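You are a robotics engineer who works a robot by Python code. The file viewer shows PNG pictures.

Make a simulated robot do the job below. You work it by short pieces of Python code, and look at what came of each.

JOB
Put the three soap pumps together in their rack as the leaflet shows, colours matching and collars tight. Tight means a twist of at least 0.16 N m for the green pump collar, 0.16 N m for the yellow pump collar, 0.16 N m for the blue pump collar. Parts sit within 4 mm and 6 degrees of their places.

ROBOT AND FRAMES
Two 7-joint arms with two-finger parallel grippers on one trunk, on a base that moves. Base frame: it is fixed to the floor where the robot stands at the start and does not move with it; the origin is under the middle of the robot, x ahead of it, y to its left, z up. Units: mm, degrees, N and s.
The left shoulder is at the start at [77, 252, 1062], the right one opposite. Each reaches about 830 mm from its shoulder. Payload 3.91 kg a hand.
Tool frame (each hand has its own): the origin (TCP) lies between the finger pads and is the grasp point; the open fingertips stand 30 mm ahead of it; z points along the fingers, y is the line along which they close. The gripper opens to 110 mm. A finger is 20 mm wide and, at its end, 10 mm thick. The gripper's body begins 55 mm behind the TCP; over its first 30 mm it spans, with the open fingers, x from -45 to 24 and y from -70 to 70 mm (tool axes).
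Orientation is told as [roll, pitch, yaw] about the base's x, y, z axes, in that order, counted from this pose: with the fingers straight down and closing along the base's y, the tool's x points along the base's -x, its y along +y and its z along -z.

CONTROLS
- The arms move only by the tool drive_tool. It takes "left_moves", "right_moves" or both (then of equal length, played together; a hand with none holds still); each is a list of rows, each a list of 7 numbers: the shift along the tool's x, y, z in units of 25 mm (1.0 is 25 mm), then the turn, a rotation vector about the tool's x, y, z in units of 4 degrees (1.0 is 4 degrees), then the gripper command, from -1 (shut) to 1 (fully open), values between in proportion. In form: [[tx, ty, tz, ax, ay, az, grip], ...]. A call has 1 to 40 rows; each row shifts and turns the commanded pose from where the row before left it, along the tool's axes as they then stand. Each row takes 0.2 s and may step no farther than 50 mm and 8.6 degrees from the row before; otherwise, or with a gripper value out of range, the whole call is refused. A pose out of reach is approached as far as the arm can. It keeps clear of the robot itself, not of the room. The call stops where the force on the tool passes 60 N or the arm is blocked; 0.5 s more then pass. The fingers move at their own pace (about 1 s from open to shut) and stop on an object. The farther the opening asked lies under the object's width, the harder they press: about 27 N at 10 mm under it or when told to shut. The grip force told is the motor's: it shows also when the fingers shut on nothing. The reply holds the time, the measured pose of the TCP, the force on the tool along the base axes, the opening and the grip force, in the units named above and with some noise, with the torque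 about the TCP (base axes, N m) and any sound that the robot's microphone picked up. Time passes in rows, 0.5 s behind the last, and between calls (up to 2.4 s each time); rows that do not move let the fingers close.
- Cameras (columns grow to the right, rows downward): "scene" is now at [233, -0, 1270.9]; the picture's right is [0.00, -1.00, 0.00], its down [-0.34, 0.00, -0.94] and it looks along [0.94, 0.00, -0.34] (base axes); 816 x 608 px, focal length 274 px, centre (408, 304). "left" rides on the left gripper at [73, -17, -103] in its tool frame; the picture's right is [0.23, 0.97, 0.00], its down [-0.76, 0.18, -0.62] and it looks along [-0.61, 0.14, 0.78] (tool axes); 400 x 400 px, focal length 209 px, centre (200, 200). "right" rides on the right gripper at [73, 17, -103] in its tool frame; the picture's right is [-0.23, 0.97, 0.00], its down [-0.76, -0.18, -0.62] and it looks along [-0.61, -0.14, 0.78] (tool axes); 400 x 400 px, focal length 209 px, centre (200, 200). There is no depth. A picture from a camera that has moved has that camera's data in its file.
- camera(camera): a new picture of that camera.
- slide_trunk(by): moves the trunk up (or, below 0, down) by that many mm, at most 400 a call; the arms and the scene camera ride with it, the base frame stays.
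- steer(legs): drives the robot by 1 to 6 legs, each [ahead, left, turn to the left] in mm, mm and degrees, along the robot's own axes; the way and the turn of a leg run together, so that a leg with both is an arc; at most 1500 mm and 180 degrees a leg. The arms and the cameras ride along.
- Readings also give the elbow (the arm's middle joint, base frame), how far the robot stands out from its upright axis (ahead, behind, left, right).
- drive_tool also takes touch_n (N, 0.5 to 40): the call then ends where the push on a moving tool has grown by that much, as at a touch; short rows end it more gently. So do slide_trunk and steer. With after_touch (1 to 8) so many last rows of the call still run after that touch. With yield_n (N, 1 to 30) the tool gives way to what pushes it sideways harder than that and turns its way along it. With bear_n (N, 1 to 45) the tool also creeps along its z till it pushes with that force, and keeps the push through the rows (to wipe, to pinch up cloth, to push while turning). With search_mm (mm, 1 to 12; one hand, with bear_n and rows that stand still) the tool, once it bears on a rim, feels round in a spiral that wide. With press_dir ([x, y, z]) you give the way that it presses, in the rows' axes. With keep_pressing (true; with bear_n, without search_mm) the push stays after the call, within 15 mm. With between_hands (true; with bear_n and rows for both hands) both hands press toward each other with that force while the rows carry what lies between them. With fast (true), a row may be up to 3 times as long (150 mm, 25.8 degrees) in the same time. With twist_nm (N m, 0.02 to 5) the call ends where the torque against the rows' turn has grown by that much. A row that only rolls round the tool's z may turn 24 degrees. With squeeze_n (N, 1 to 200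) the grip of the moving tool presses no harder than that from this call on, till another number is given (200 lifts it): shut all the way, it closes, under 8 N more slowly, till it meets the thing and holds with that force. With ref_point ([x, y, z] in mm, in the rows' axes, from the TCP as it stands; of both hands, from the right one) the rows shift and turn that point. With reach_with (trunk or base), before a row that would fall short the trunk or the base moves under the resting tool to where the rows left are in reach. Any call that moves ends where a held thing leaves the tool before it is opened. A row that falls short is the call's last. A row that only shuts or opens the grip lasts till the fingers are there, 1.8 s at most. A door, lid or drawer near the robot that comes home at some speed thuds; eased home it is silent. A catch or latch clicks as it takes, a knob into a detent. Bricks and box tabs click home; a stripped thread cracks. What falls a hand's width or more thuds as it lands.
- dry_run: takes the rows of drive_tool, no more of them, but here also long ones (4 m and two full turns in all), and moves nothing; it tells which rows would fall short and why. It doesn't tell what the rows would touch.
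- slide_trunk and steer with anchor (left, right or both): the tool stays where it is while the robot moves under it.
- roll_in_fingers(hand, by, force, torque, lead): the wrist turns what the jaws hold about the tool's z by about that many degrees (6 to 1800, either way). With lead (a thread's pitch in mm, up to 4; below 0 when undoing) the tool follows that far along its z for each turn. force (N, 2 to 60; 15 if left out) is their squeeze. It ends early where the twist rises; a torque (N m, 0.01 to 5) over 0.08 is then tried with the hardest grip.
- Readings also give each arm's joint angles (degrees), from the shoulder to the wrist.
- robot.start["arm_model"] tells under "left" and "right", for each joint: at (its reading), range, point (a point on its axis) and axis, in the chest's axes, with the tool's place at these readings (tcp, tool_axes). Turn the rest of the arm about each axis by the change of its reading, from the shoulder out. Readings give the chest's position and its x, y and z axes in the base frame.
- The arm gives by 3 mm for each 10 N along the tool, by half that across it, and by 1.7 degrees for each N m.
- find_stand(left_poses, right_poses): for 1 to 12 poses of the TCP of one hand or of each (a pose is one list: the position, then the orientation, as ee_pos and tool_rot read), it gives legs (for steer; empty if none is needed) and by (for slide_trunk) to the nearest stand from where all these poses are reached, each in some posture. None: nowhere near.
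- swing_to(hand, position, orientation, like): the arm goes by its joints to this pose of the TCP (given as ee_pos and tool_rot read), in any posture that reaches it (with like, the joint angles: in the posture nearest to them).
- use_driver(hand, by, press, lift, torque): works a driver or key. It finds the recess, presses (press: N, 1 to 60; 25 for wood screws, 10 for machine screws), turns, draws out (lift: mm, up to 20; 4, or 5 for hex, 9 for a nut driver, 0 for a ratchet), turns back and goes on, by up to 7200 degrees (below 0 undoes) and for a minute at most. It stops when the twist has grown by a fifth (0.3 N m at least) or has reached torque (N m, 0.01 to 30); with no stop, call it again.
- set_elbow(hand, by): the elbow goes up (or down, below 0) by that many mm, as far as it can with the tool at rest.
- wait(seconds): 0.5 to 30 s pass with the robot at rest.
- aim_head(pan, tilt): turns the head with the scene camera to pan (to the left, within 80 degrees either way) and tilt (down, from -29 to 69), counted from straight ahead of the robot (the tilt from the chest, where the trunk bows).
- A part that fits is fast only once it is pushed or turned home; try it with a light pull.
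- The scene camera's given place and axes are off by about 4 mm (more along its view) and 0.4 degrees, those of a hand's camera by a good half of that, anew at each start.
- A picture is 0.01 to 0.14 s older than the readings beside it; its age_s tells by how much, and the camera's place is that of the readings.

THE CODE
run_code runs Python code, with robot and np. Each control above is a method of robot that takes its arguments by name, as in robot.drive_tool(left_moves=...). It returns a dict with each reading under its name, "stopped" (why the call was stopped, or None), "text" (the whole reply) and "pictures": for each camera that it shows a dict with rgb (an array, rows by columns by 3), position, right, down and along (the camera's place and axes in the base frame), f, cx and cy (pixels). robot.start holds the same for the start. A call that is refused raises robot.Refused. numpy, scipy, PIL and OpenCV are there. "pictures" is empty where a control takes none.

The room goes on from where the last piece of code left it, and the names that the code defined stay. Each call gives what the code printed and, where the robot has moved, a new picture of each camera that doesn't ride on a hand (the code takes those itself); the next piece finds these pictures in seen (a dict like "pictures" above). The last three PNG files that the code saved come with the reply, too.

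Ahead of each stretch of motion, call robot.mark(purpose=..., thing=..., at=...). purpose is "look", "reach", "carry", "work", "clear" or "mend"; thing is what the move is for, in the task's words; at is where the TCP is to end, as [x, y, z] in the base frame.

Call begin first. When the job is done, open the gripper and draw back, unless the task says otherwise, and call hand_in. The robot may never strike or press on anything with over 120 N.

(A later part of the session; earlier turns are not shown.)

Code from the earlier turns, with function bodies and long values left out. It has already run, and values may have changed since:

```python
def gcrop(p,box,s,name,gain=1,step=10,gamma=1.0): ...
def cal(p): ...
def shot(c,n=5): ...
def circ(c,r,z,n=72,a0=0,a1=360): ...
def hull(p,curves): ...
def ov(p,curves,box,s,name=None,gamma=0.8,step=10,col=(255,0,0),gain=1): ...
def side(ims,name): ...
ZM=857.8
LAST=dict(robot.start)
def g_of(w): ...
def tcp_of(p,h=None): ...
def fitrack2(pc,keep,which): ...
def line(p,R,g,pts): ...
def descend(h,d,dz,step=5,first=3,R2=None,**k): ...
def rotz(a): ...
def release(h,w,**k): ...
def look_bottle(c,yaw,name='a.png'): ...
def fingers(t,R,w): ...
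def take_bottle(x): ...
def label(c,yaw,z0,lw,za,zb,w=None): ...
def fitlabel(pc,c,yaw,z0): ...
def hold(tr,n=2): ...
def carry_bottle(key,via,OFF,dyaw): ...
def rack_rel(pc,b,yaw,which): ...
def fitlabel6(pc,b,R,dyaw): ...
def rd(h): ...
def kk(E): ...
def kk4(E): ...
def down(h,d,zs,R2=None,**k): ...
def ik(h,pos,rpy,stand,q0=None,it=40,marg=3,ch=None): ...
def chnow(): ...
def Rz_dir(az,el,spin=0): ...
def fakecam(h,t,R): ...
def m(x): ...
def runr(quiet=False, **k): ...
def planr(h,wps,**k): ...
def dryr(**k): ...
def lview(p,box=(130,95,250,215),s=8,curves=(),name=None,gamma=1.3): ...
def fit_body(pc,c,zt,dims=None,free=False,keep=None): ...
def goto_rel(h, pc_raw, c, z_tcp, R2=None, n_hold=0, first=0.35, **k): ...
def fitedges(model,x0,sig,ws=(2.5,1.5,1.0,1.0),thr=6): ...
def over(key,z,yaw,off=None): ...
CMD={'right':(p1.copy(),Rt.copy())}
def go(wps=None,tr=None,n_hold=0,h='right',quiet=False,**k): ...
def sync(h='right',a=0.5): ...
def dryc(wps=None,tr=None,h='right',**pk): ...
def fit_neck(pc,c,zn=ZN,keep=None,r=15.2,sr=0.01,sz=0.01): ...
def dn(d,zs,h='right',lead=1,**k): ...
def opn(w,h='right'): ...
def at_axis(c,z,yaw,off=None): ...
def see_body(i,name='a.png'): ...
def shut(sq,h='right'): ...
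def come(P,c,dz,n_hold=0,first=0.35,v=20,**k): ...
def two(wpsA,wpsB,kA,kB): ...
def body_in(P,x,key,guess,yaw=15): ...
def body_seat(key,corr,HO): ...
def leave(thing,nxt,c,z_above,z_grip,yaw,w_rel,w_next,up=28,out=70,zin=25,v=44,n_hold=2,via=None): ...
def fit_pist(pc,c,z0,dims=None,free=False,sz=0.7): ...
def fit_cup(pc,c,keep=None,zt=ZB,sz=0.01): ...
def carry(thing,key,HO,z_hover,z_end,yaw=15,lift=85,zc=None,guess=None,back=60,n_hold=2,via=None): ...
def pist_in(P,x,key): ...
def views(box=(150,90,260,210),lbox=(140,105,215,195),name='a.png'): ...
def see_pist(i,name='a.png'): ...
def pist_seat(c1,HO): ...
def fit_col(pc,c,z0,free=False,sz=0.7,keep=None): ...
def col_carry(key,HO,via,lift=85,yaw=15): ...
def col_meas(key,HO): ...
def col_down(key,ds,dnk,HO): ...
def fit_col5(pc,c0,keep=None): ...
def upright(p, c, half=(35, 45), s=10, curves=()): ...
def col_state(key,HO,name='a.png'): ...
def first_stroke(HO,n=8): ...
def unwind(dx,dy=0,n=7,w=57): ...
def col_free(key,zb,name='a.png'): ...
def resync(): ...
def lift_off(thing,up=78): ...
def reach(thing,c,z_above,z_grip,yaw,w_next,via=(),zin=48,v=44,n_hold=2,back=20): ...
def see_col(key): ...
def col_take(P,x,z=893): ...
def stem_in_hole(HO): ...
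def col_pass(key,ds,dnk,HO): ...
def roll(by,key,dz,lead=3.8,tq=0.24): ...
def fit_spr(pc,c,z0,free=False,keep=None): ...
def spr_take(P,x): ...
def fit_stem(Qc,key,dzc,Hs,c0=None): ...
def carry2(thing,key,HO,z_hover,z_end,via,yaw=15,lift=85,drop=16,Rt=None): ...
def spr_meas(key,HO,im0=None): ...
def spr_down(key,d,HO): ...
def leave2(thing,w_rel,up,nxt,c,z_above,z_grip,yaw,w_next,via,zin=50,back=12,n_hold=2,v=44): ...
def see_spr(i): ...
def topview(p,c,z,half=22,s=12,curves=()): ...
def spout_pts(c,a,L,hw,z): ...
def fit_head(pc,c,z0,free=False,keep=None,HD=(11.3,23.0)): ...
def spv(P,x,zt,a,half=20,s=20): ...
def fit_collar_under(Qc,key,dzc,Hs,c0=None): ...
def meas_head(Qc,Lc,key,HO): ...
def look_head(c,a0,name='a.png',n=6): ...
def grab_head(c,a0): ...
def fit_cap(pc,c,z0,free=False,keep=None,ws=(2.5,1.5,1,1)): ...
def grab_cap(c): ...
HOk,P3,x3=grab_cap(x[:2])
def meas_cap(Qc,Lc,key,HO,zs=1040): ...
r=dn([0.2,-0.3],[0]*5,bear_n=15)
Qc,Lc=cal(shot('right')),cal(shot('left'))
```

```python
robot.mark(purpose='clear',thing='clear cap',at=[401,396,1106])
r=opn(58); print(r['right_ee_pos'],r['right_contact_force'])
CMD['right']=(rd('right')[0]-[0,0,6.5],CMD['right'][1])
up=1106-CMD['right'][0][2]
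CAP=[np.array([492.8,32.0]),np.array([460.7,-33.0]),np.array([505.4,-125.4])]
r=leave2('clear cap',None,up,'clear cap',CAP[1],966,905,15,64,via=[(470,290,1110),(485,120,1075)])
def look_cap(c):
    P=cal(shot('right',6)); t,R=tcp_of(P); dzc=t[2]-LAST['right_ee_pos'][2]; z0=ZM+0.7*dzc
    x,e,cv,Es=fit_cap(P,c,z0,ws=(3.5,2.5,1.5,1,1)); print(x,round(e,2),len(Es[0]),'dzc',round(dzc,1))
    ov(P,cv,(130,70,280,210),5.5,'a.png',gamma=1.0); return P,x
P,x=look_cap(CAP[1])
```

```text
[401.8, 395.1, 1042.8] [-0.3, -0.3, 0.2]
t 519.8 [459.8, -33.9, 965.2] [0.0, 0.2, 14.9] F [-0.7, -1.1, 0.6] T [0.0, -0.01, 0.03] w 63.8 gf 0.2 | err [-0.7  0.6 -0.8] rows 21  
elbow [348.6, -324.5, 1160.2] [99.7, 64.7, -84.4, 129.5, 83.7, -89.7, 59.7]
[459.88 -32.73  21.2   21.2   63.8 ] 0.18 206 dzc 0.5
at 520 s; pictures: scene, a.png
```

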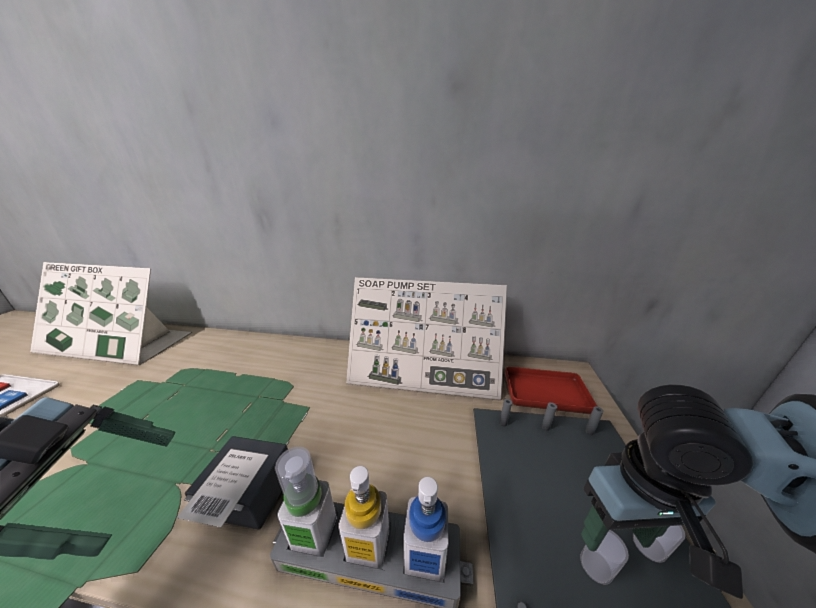

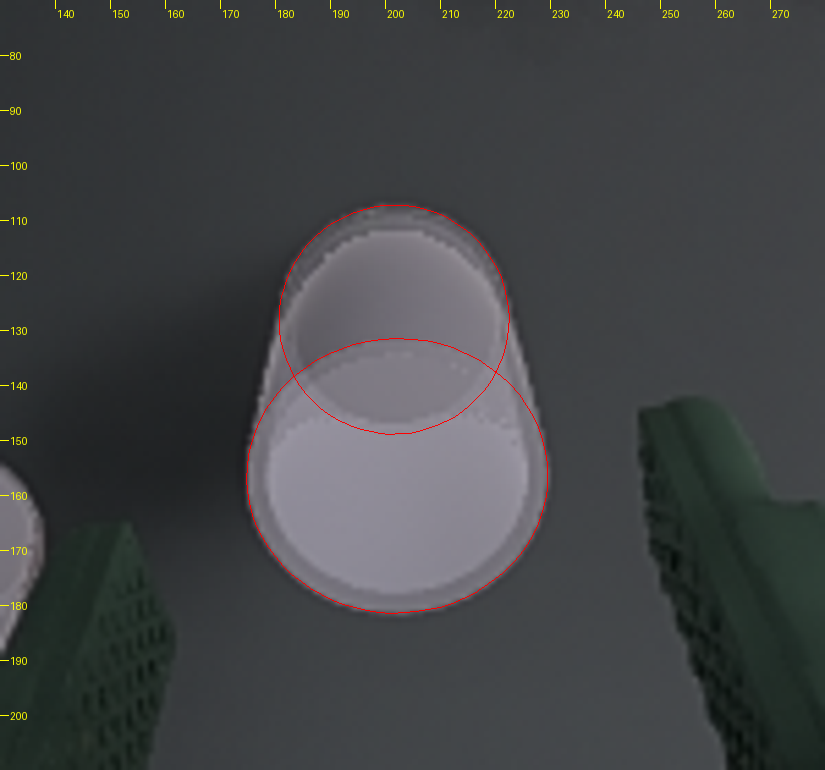

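```python
robot.mark(purpose='reach',thing='clear cap',at=[x[0],x[1],905])
r=come(P,x[:2]+[0,-0.4],905-LAST['right_ee_pos'][2],n_hold=1,first=0.2,v=26)
HOk,P3,x3=grab_cap(x[:2])
assert 40<LAST['right_width']<43.5 and np.linalg.norm(HOk[:2]-[-1,0.8])<2
sync(a=0.7)
r=carry2('clear cap','y',HOk,1057.5+HOk[2],1042,via=[(490,120,1090),(462,262,1126)],yaw=15,lift=85)
Qc,Lc=cal(shot('right')),cal(shot('left'))
xc,hb,xl=meas_cap(Qc,Lc,'y',HOk)
```

```text
shift [ 0.31 -0.11] dz -60.2
t 521.5 [460.6, -33.7, 907.2] [0.0, 0.1, 14.9] F [-0.2, 0.0, -0.6] T [0.0, -0.01, -0.01] w 63.8 gf 0.1 | err [-0.2  0.9  1.4] rows 7  
before shut [460.83 -33.75] 0.55 272 in tool [-0.09  1.16 49.38]
t 522.7 [460.5, -33.8, 907.2] F [1.0, -0.8, -0.6] w 41.3 gf 20.4 
[461.39 -34.29  21.2   21.2   63.8 ] 0.7 162 in tool [-0.52  0.61 49.38]
t 526.8 [407.0, 308.8, 1106.9] [0.0, 0.1, 14.9] F [0.7, -0.5, 0.0] T [0.0, -0.03, 0.01] w 41.3 gf 20.2 | err [1.1 0.3 0. ] rows 20  
elbow [455.4, 8.1, 1240.4]
dzc -0.9 cap bottom [ 405.42  308.83 1056.6 ] | label [405.91 310.96   9.39] -> [1.74 2.13] collar [ 405.68  309.54 1007.17] 0.59 [29, 58, 66] => d [0.26 0.71]
side right [-0.93 -0.37  0.  ]
at 527 s; pictures: scene, b.png, a.png
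```

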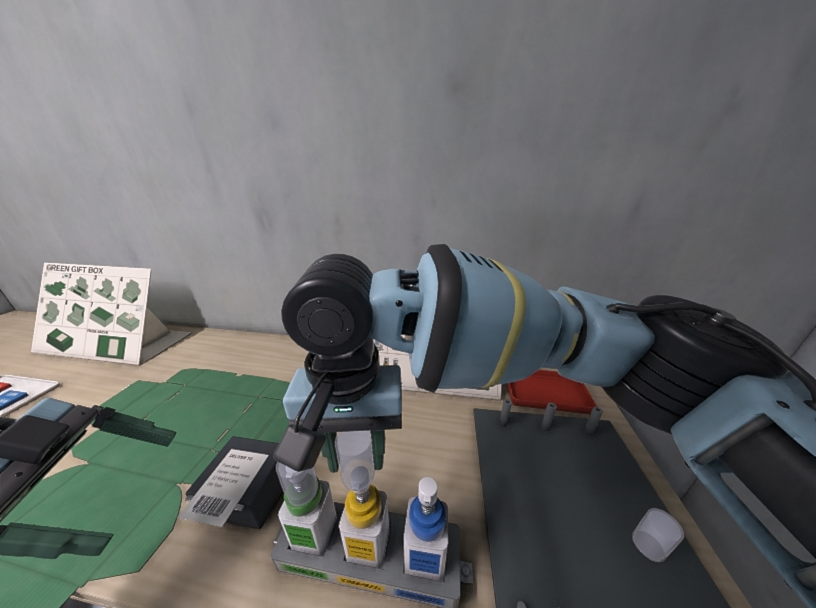

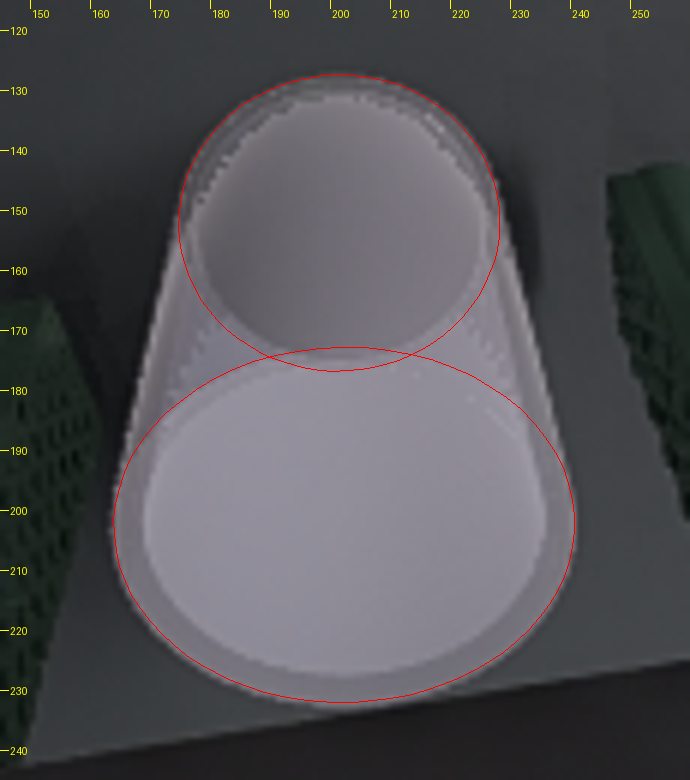

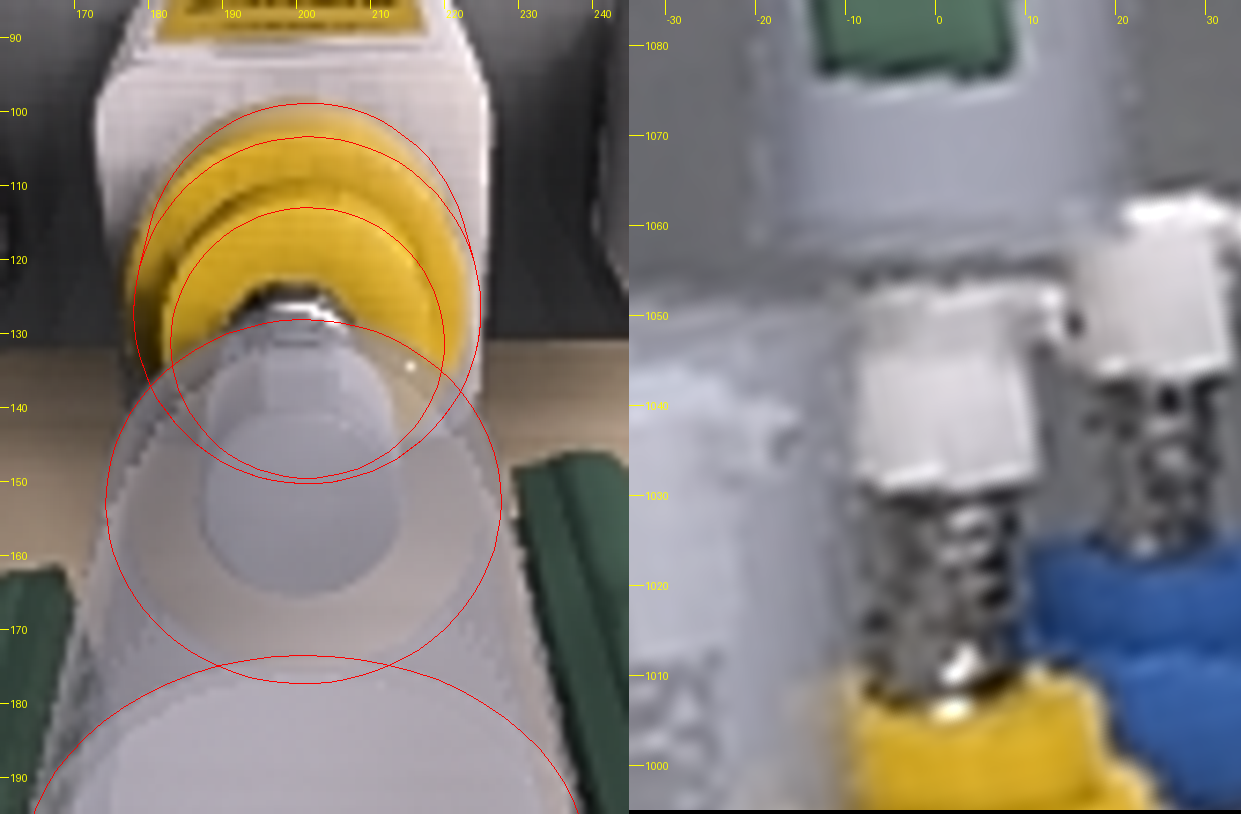

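```python
def meas_cap2(Qc,Lc,key,HO,zs=1040,starts=((0.5,-1.2),(0.5,0),(0.5,1.2),(2,-1),(2,1))):
    t,R=tcp_of(Qc); dzc=t[2]-LAST['right_ee_pos'][2]; hb=t+R@HO
    cvh=[circ(hb[:2],21.2,hb[2]),circ(hb[:2],21.2,hb[2]+63.8)]; Hh=hull(Qc,cvh)
    res=[]
    for s in starts:
        xc,ec,cv,Es=fit_collar_under(Qc,key,dzc,[Hh],hb[:2]+s); n=sum(len(E) for E in Es); res.append((ec/n,xc,cv)); print('  ',xc,round(ec,2),n,'d',xc[:2]-hb[:2])
    _,xc,cv=min(res,key=lambda a:a[0])
    xl,e=fitlabel(Qc,xc[:2]-[1.25,0],3.7,861.9+dzc*0.7)
    print('dzc',round(dzc,1),'cap bottom',hb,'| label',xl[:3],'->',xl[:2]+[1.25,0]-hb[:2],'=> d',xc[:2]-hb[:2])
    im,rt=upright(Lc,np.r_[xc[:2],zs],half=(34,45),s=9)
    side([ov(Qc,cv+cvh,(160,85,245,195),7.4,None,gamma=1.0),im],'a.png')
    return xc,hb,xl
xc,hb,xl=meas_cap2(Qc,Lc,'y',HOk)
```

```text
[ 405.72  308.1  1004.29] 0.33 231 d [ 0.3  -0.73]
   [ 405.67  308.13 1004.34] 0.36 231 d [ 0.25 -0.7 ]
   [ 405.6   308.18 1004.45] 0.33 233 d [ 0.18 -0.65]
   [ 405.74  308.1  1004.21] 0.31 231 d [ 0.32 -0.72]
   [ 405.69  308.13 1004.31] 0.32 229 d [ 0.27 -0.7 ]
dzc -0.9 cap bottom [ 405.42  308.83 1056.6 ] | label [404.46 307.89   3.32] -> [ 0.29 -0.93] => d [ 0.32 -0.72]
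at 527 s; pictures: a.png
```

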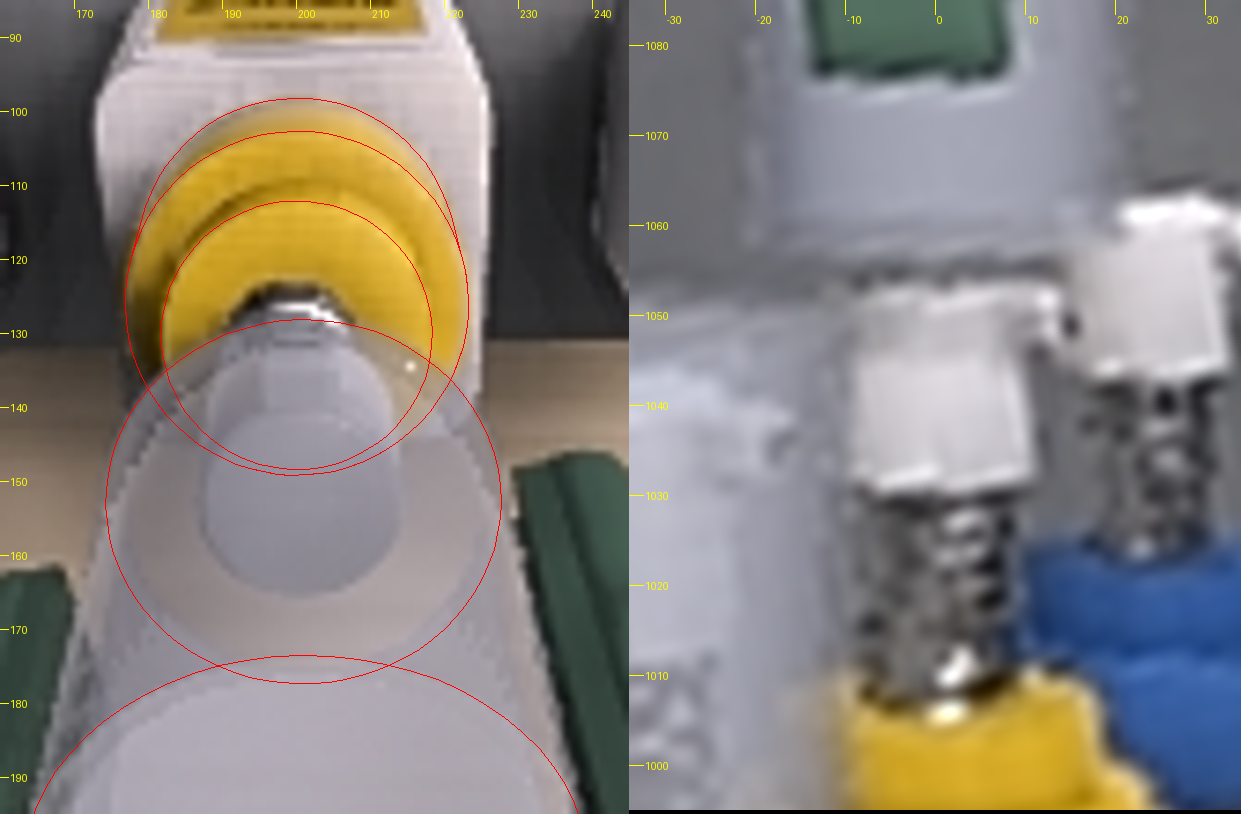

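```python
robot.mark(purpose='carry',thing='clear cap',at=[406.5,308,1060])
r=dn([-0.5,-0.7],[2,5,9,13,17,22,27,32,37,41,44.5,46.5,47,47],touch_n=3)
Qc,Lc=cal(shot('right')),cal(shot('left'))
xc,hb,xl=meas_cap2(Qc,Lc,'y',HOk,zs=1020,starts=((0.5,-0.8),(0.5,0.8),(2,0)))
```

```text
t 530.0 [406.2, 307.8, 1057.7] [0.0, 0.2, 14.9] F [-0.2, -0.4, -0.1] T [-0.03, 0.0, 0.0] w 41.3 gf 20.9 | err [ 0.8  0.  -2.2] rows 14  
   sank 49.2 of 47 CMD [ 405.35  307.78 1059.88]
   [ 408.14  309.31 1004.85] 0.28 182 d [1.16 0.39]
   [ 408.14  309.32 1004.85] 0.36 182 d [1.16 0.39]
   [ 408.15  309.31 1004.84] 0.28 182 d [1.16 0.39]
dzc -0.2 cap bottom [ 406.98  308.92 1008.14] | label [406.62 309.42   3.63] -> [0.89 0.5 ] => d [1.16 0.39]
at 530 s; pictures: scene, a.png
```

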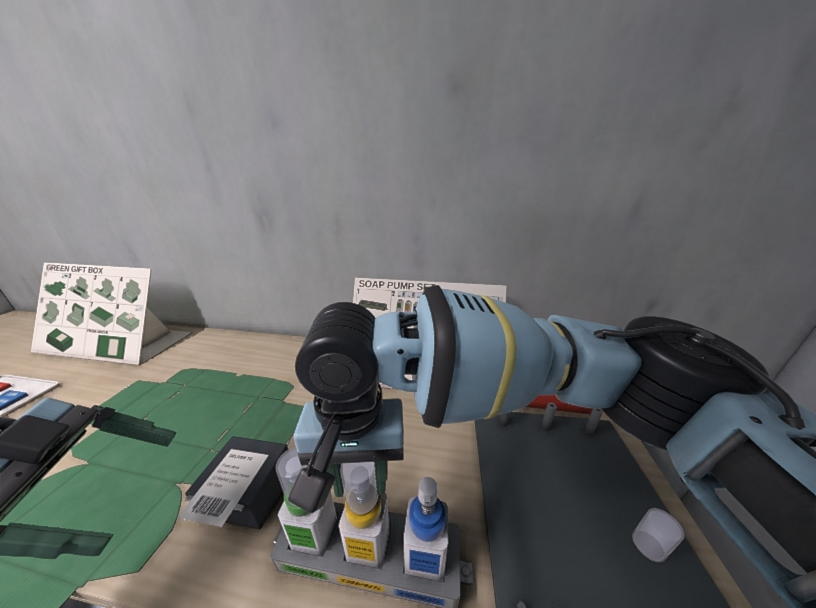

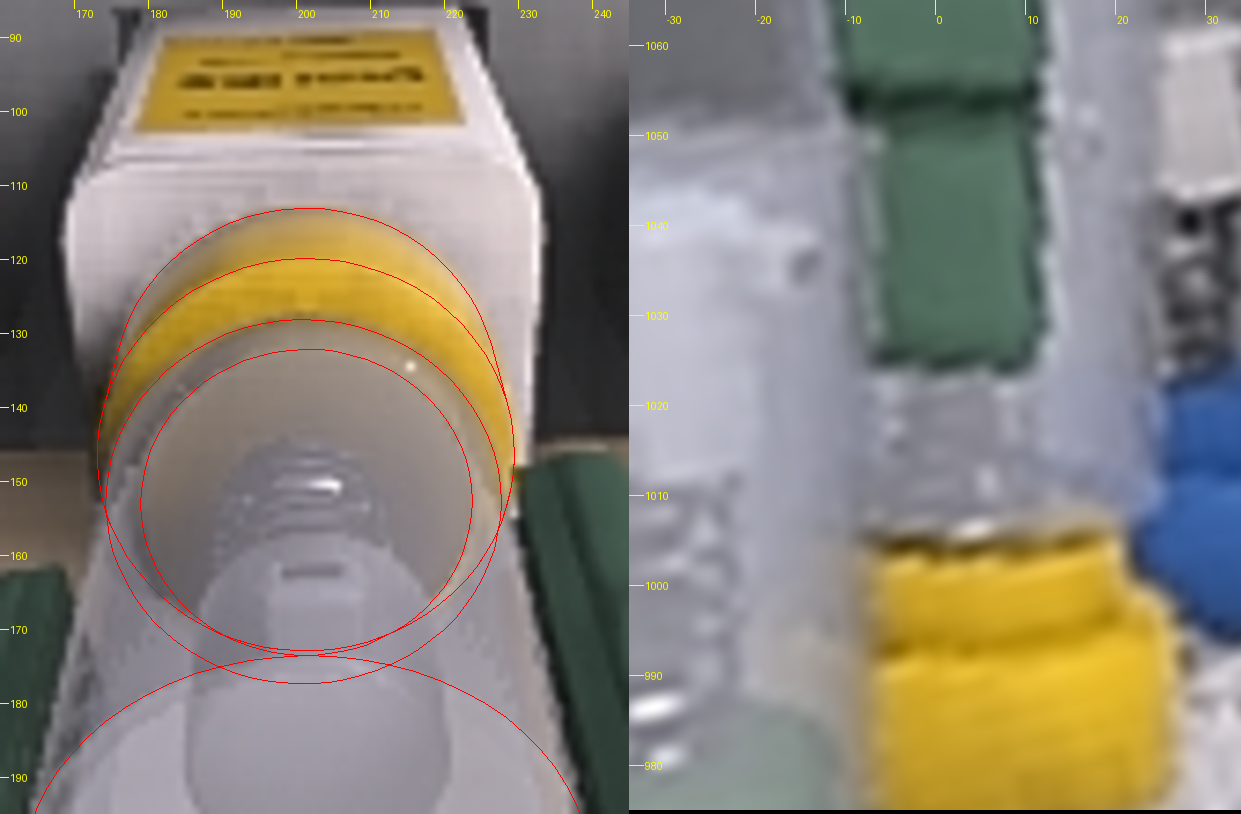

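```python
r=dn([1.0,0.3],[0.5,2,4,6,8,10,12,14,16,18,20],touch_n=6)
print('cap bottom',r['right_ee_pos'][2]-HOk[2])
Qc,Lc=cal(shot('right')),cal(shot('left'))
xc,hb,xl=meas_cap2(Qc,Lc,'y',HOk,zs=1020,starts=((0.5,0),))
```

```text
t 532.7 [406.9, 308.2, 1044.1] [0.0, 0.1, 14.9] F [0.0, 0.3, -0.6] T [0.01, -0.01, 0.01] w 41.3 gf 21.1 | err [0.5 0.1 4.2] rows 11 stopped in row 11 (right hand): the force on the tool changed by as much as was asked; the 
   sank 13.6 of 20 CMD [ 406.35  308.08 1046.28]
cap bottom 994.7198787964744
   [ 406.86  307.86 1004.85] 0.38 187 d [0.53 0.16]
dzc -0.3 cap bottom [406.32 307.69 994.41] | label [405.24 308.08   3.65] -> [0.17 0.39] => d [0.53 0.16]
at 533 s; pictures: scene, a.png
```

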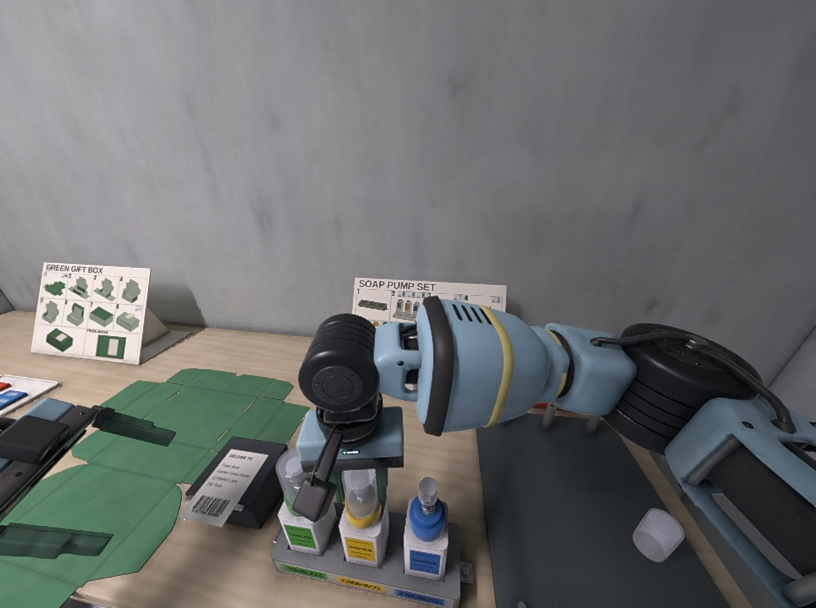

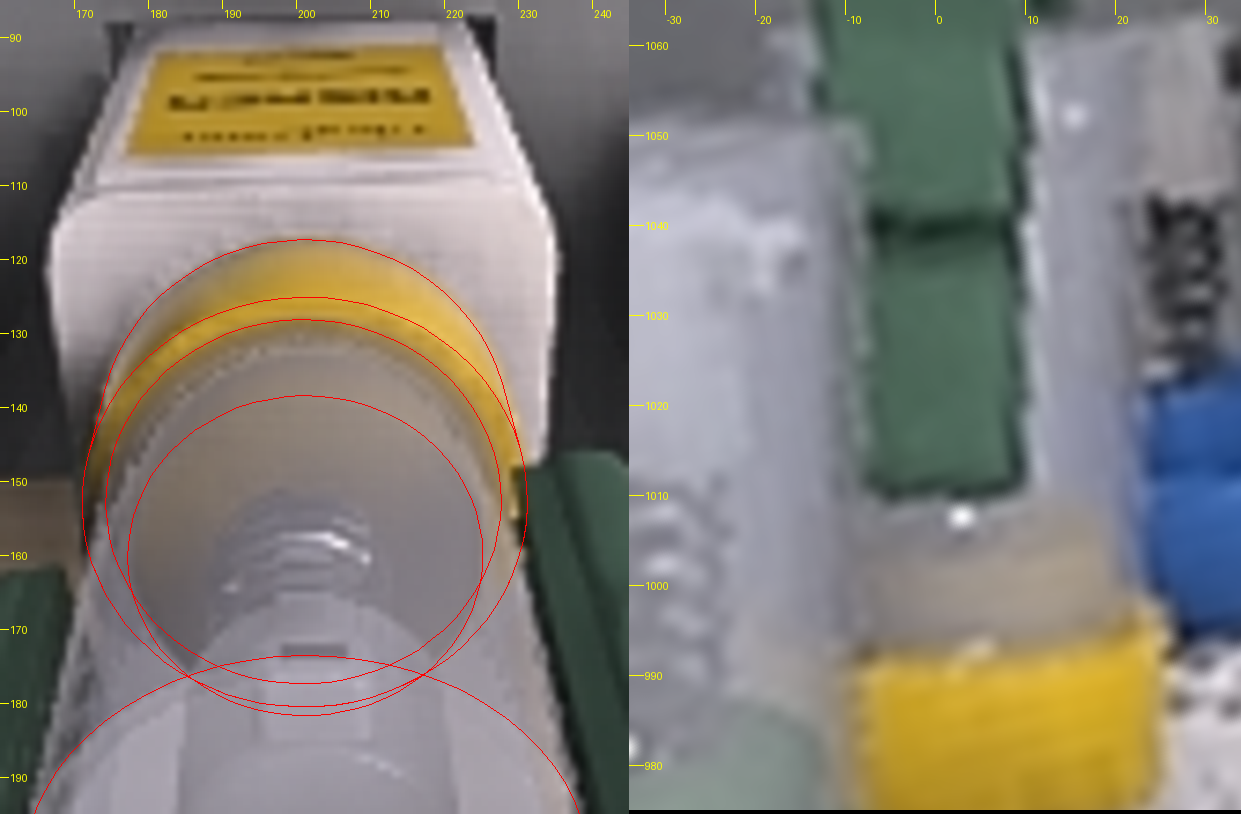

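```python
CMD['right']=(rd('right')[0],CMD['right'][1])
up=1106-CMD['right'][0][2]
r=leave2('clear cap',58,up,'clear cap',CAP[2],966,905,15,64,via=[(455,210,1110),(495,20,1070)])
P,x=look_cap(CAP[2])
```

```text
t 537.6 [504.4, -126.2, 966.6] [0.0, 0.2, 15.0] F [0.0, -0.4, -0.5] T [0.01, -0.01, 0.02] w 63.7 gf 0.0 | err [-0.8  0.7  0.6] rows 21  
elbow [296.6, -356.8, 1170.5] [97.5, 75.1, -81.7, 119.1, 85.1, -87.8, 38.7]
[ 506.43 -126.34   21.2    21.2    63.8 ] 0.55 205 dzc -1.0
at 538 s; pictures: scene, a.png
```

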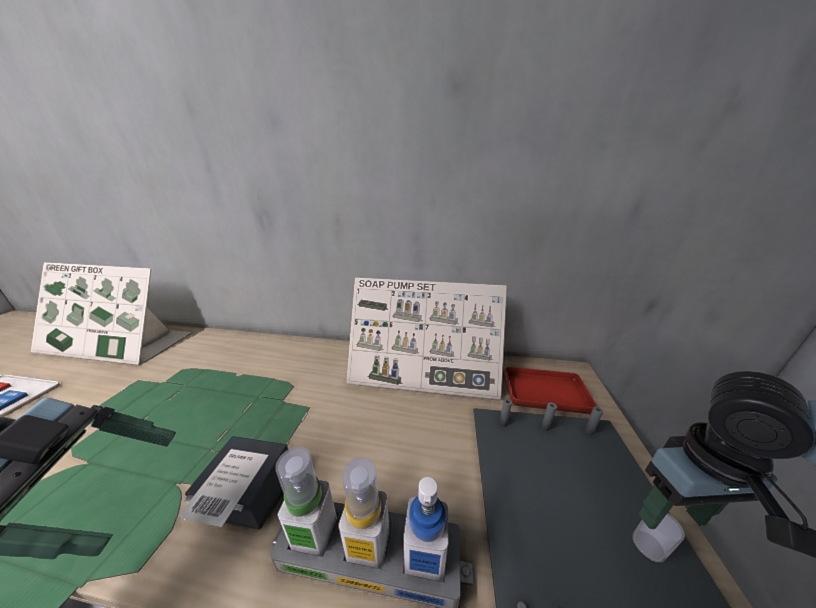

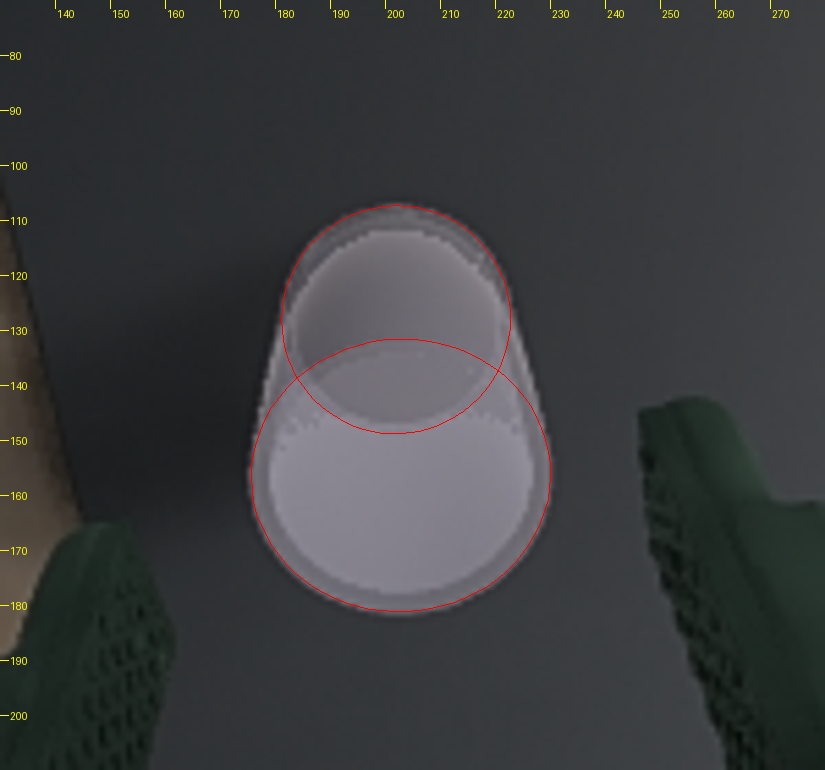

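```python
robot.mark(purpose='reach',thing='clear cap',at=[x[0],x[1],905])
r=come(P,x[:2]+[0,-0.4],905-LAST['right_ee_pos'][2],n_hold=1,first=0.2,v=26)
HOk,P3,x3=grab_cap(x[:2])
assert 40<LAST['right_width']<43.5 and np.linalg.norm(HOk[:2]-[-1,0.8])<2
sync(a=0.7)
r=carry2('clear cap','b',HOk,1057.5+HOk[2],1042,via=[(480,10,1085),(436,150,1125)],yaw=15,lift=80)
Qc,Lc=cal(shot('right')),cal(shot('left'))
xc,hb,xl=meas_cap2(Qc,Lc,'b',HOk)
```

```text
shift [0.72 0.54] dz -61.6
t 539.1 [505.5, -126.6, 904.6] [0.0, 0.3, 15.0] F [0.0, 0.5, 0.2] T [0.0, -0.03, 0.02] w 63.7 gf 0.2 | err [-0.4 -0.3  0.2] rows 7  
before shut [ 505.68 -125.1 ] 0.38 276 in tool [-0.8   1.5  46.84]
t 540.5 [505.3, -126.6, 904.6] F [0.3, 0.3, -0.6] w 41.3 gf 21.0 
[ 505.94 -126.33   21.2    21.2    63.8 ] 0.2 116 in tool [-0.5   0.63 46.84]
t 544.6 [409.4, 221.4, 1104.7] [0.1, 0.1, 15.1] F [-0.4, -0.6, -0.3] T [0.0, 0.0, 0.01] w 41.3 gf 20.2 | err [-0.5  0.6  0.4] rows 20  
elbow [466.3, -77.6, 1254.6]
   [ 412.58  222.04 1003.55] 0.21 228 d [ 2.5  -0.35]
   [ 412.57  222.04 1003.57] 0.2 227 d [ 2.5  -0.35]
   [ 412.58  222.04 1003.53] 0.2 228 d [ 2.51 -0.34]
   [ 412.58  222.04 1003.56] 0.2 227 d [ 2.5  -0.35]
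   [ 412.57  222.04 1003.59] 0.21 228 d [ 2.49 -0.35]
dzc -0.8 cap bottom [ 410.07  222.39 1057.09] | label [411.06 221.79   3.49] -> [ 2.23 -0.59] => d [ 2.5  -0.35]
at 545 s; pictures: scene, b.png, a.png
```

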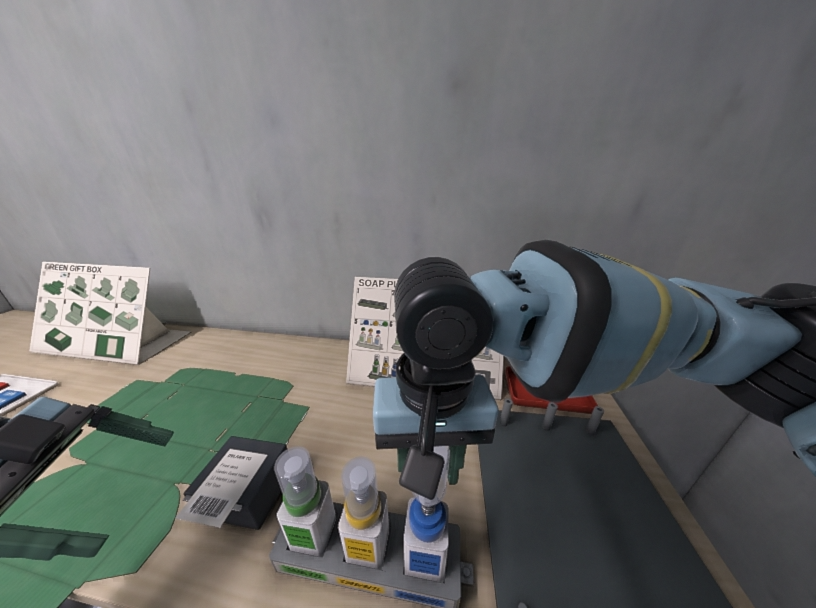

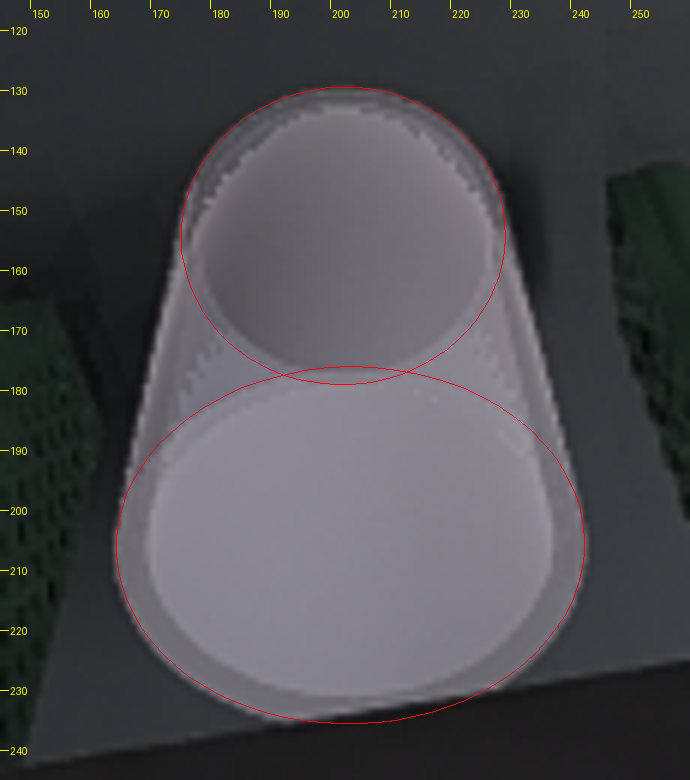

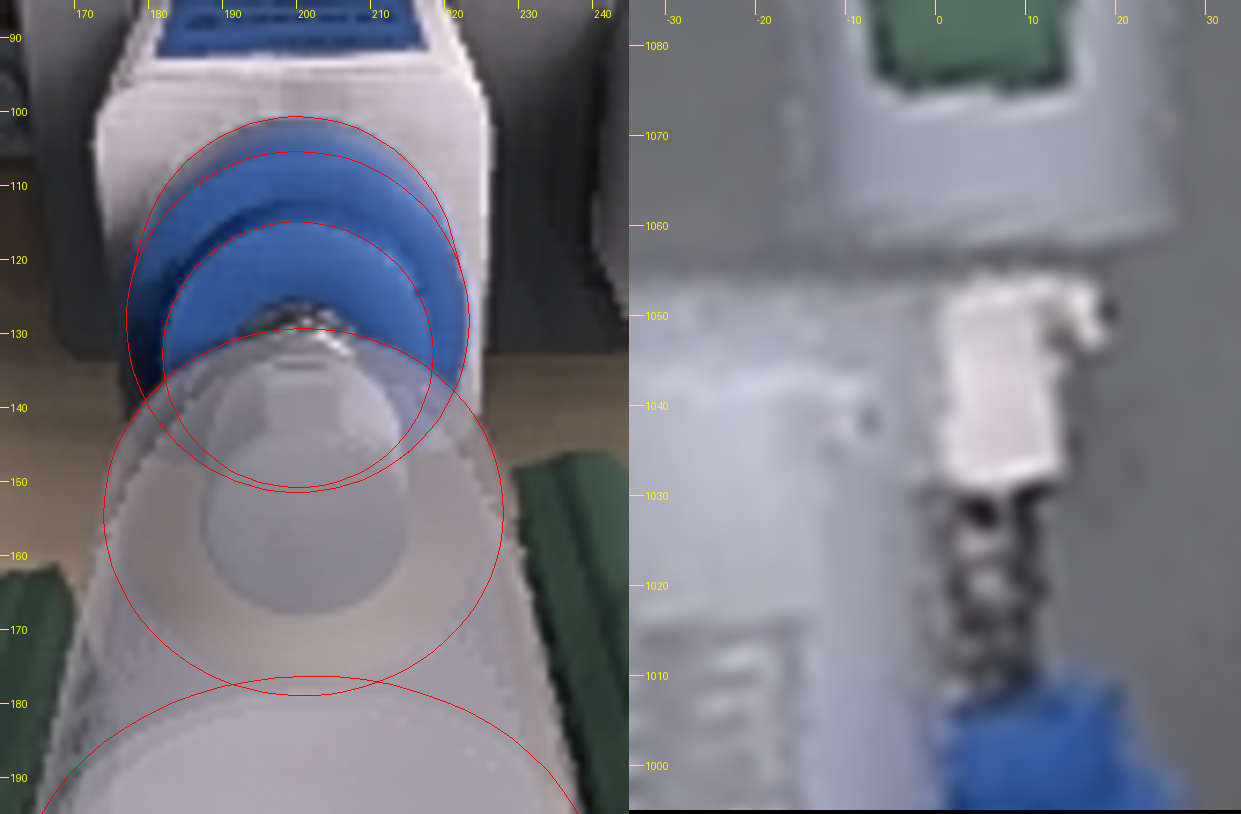

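```python
robot.mark(purpose='carry',thing='clear cap',at=[411,221,1058])
r=dn([1.6,-0.35],[2,5,9,13,17,22,27,32,37,41,44,46,46.5,46.5],touch_n=3)
Qc,Lc=cal(shot('right')),cal(shot('left'))
xc,hb,xl=meas_cap2(Qc,Lc,'b',HOk,zs=1020,starts=((0.5,-0.8),(0.5,0.8),(2,0)))
```

```text
t 547.6 [412.5, 221.3, 1058.6] [0.1, 0.0, 15.1] F [-0.4, -0.7, -0.2] T [-0.02, 0.03, 0.0] w 41.3 gf 20.1 | err [1.  0.9 0.8] rows 14  
   sank 46.1 of 46.5 CMD [ 411.48  220.41 1057.84]
   [ 412.07  221.61 1007.16] 0.26 183 d [-0.39  0.16]
   [ 412.08  221.61 1007.17] 0.21 184 d [-0.38  0.16]
   [ 412.07  221.62 1007.21] 0.22 183 d [-0.39  0.16]
dzc 0.5 cap bottom [ 412.46  221.46 1012.24] | label [411.04 221.6    3.79] -> [-0.17  0.14] => d [-0.38  0.16]
at 548 s; pictures: scene, a.png
```

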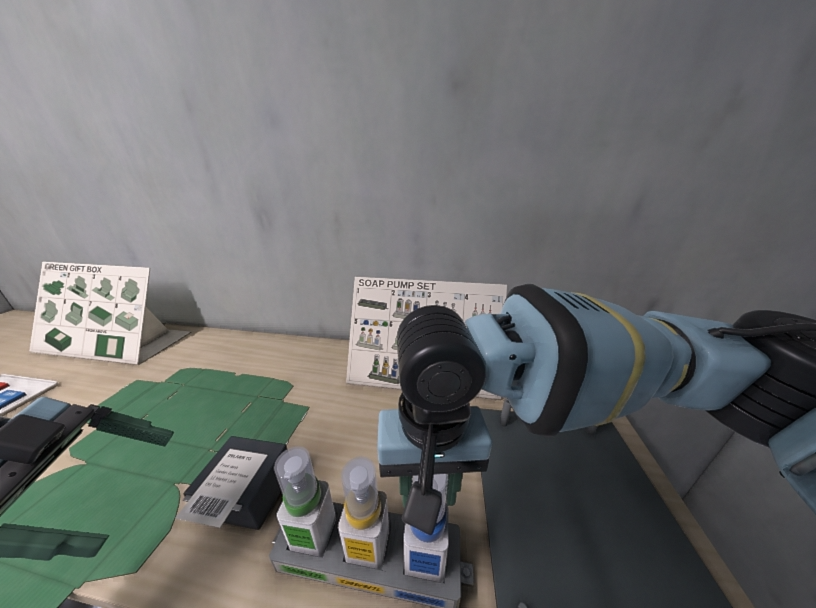

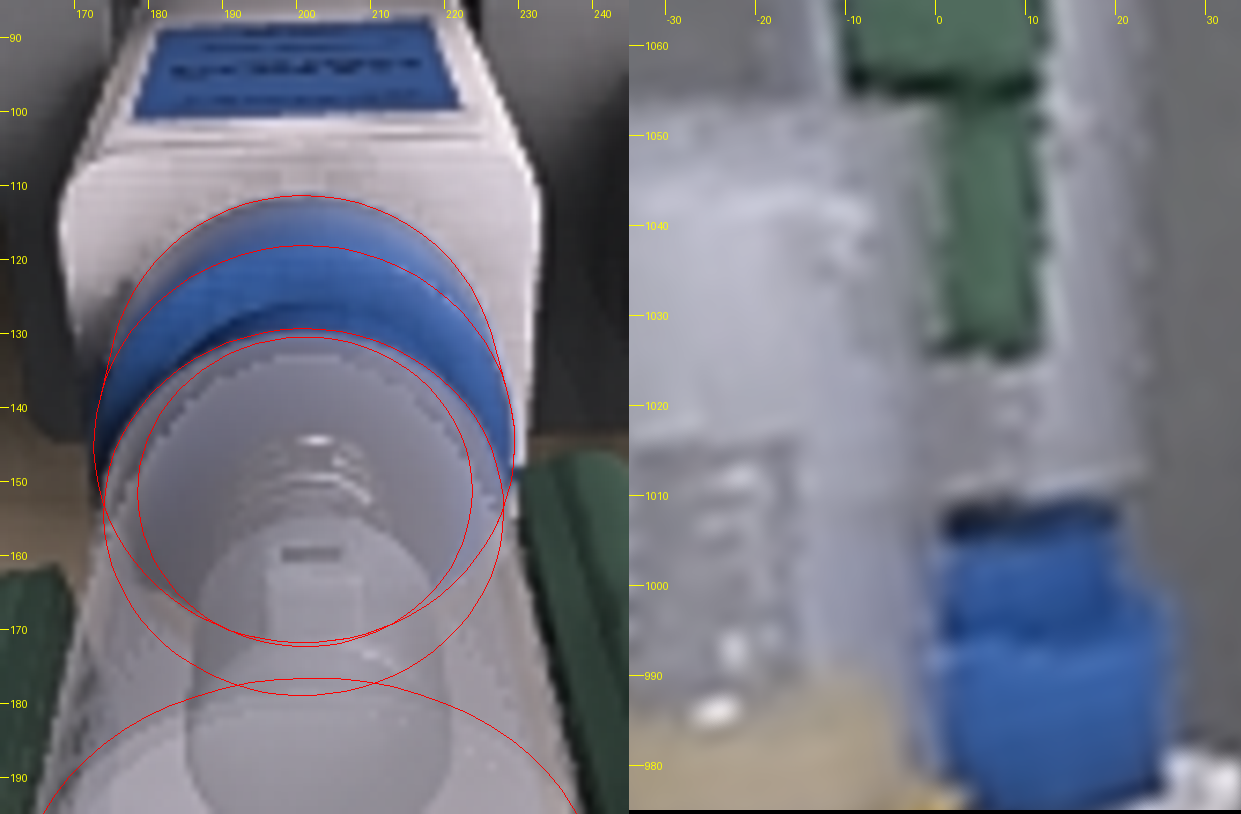

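```python
r=dn([-0.4,0.1],[1.5,3.5,6,8.5,11,13.5,15.5,17.5,19.5,21.5,23.5],touch_n=6)
print('cap bottom',r['right_ee_pos'][2]-HOk[2])
Qc,Lc=cal(shot('right')),cal(shot('left'))
xc,hb,xl=meas_cap2(Qc,Lc,'b',HOk,zs=1020,starts=((0.5,0),))
```

```text
t 550.1 [412.2, 220.0, 1042.8] [0.0, -0.3, 15.1] F [0.3, -0.1, 0.8] T [-0.02, 0.01, -0.03] w 41.3 gf 20.5 | err [ 1.1 -0.5  8.5] rows 11 stopped in row 10 (right hand): the force on the tool changed by as much as was asked; the 
   sank 15.8 of 23.5 CMD [ 411.08  220.51 1042.04]
cap bottom 995.959164920827
   [ 412.13  220.66 1006.58] 0.38 186 d [-0.44  0.38]
dzc -1.0 cap bottom [412.57 220.28 994.94] | label [411.15 220.79   3.78] -> [-0.16  0.51] => d [-0.44  0.38]
at 550 s; pictures: scene, a.png
```

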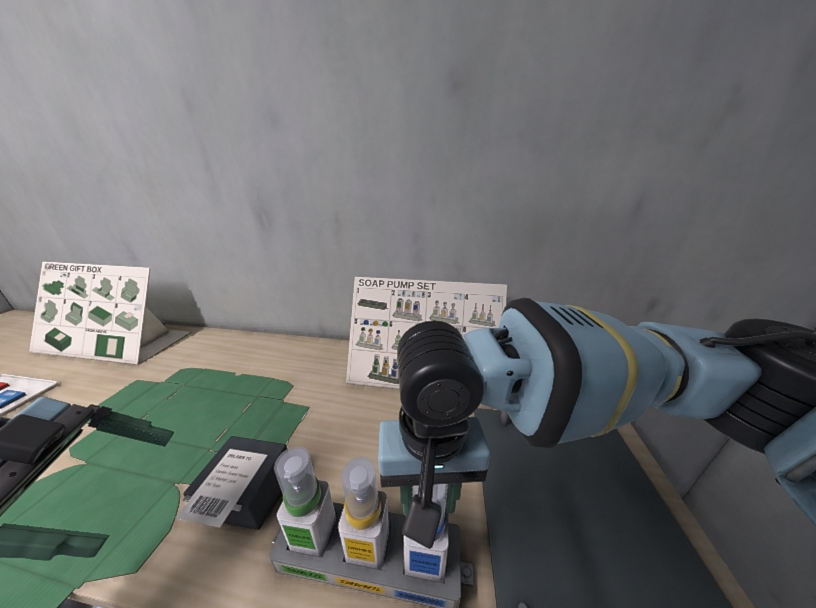

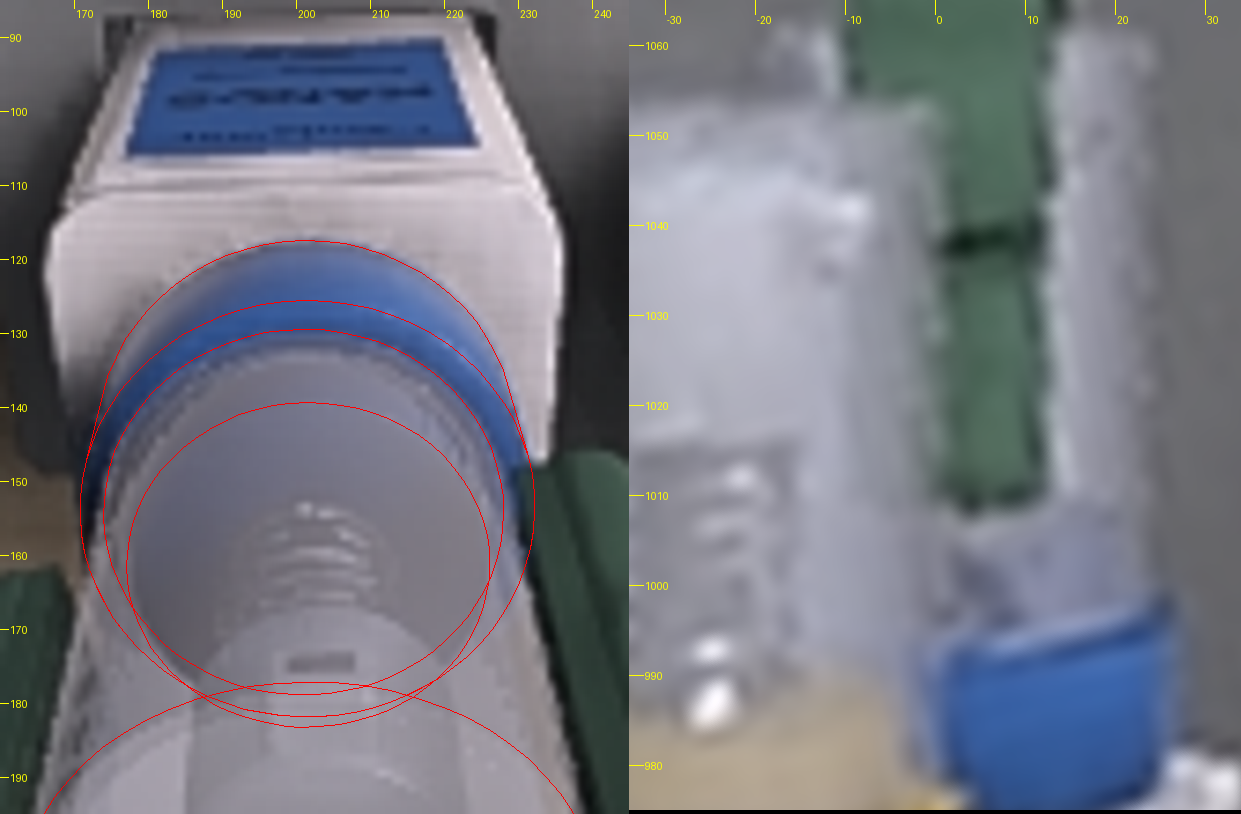

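```python
CMD['right']=(rd('right')[0],CMD['right'][1]); p,R=CMD['right']
robot.mark(purpose='clear',thing='clear cap',at=[440,70,1135])
opn(58)
tr=two([(np.r_[p[:2],1108],R)],[(np.array([418,195,1132.]),R,g_of(75)),(np.array([440,70,1135.]),R,1.0)],dict(v=30,acc=18),dict(v=40,blend=20))
d=dryc(tr=tr); assert 'every row' in d,d
r=go(tr=tr)
S=cal(shot('scene',8)); Lc=cal(shot('left',6)); Qc=cal(shot('right',6))
gcrop(S,(255,430,495,608),6,'a.png',gamma=1.0,step=20)
gcrop(S,(340,270,520,405),8,'b.png',gamma=1.2,step=1000)
side([lview(Lc,(100,60,260,240),4.5),gcrop(Qc,(200,20,400,220),4,None,gamma=1.0,step=50)],'c.png')
```

```text
t 553.3 [439.0, 70.3, 1132.5] [0.2, 0.0, 15.1] F [-0.6, -0.7, 0.9] T [0.0, 0.03, 0.01] w 108.2 gf 0.1 | err [-1.   0.3 -2.5] rows 11
at 553 s; pictures: scene, a.png, b.png, c.png
```

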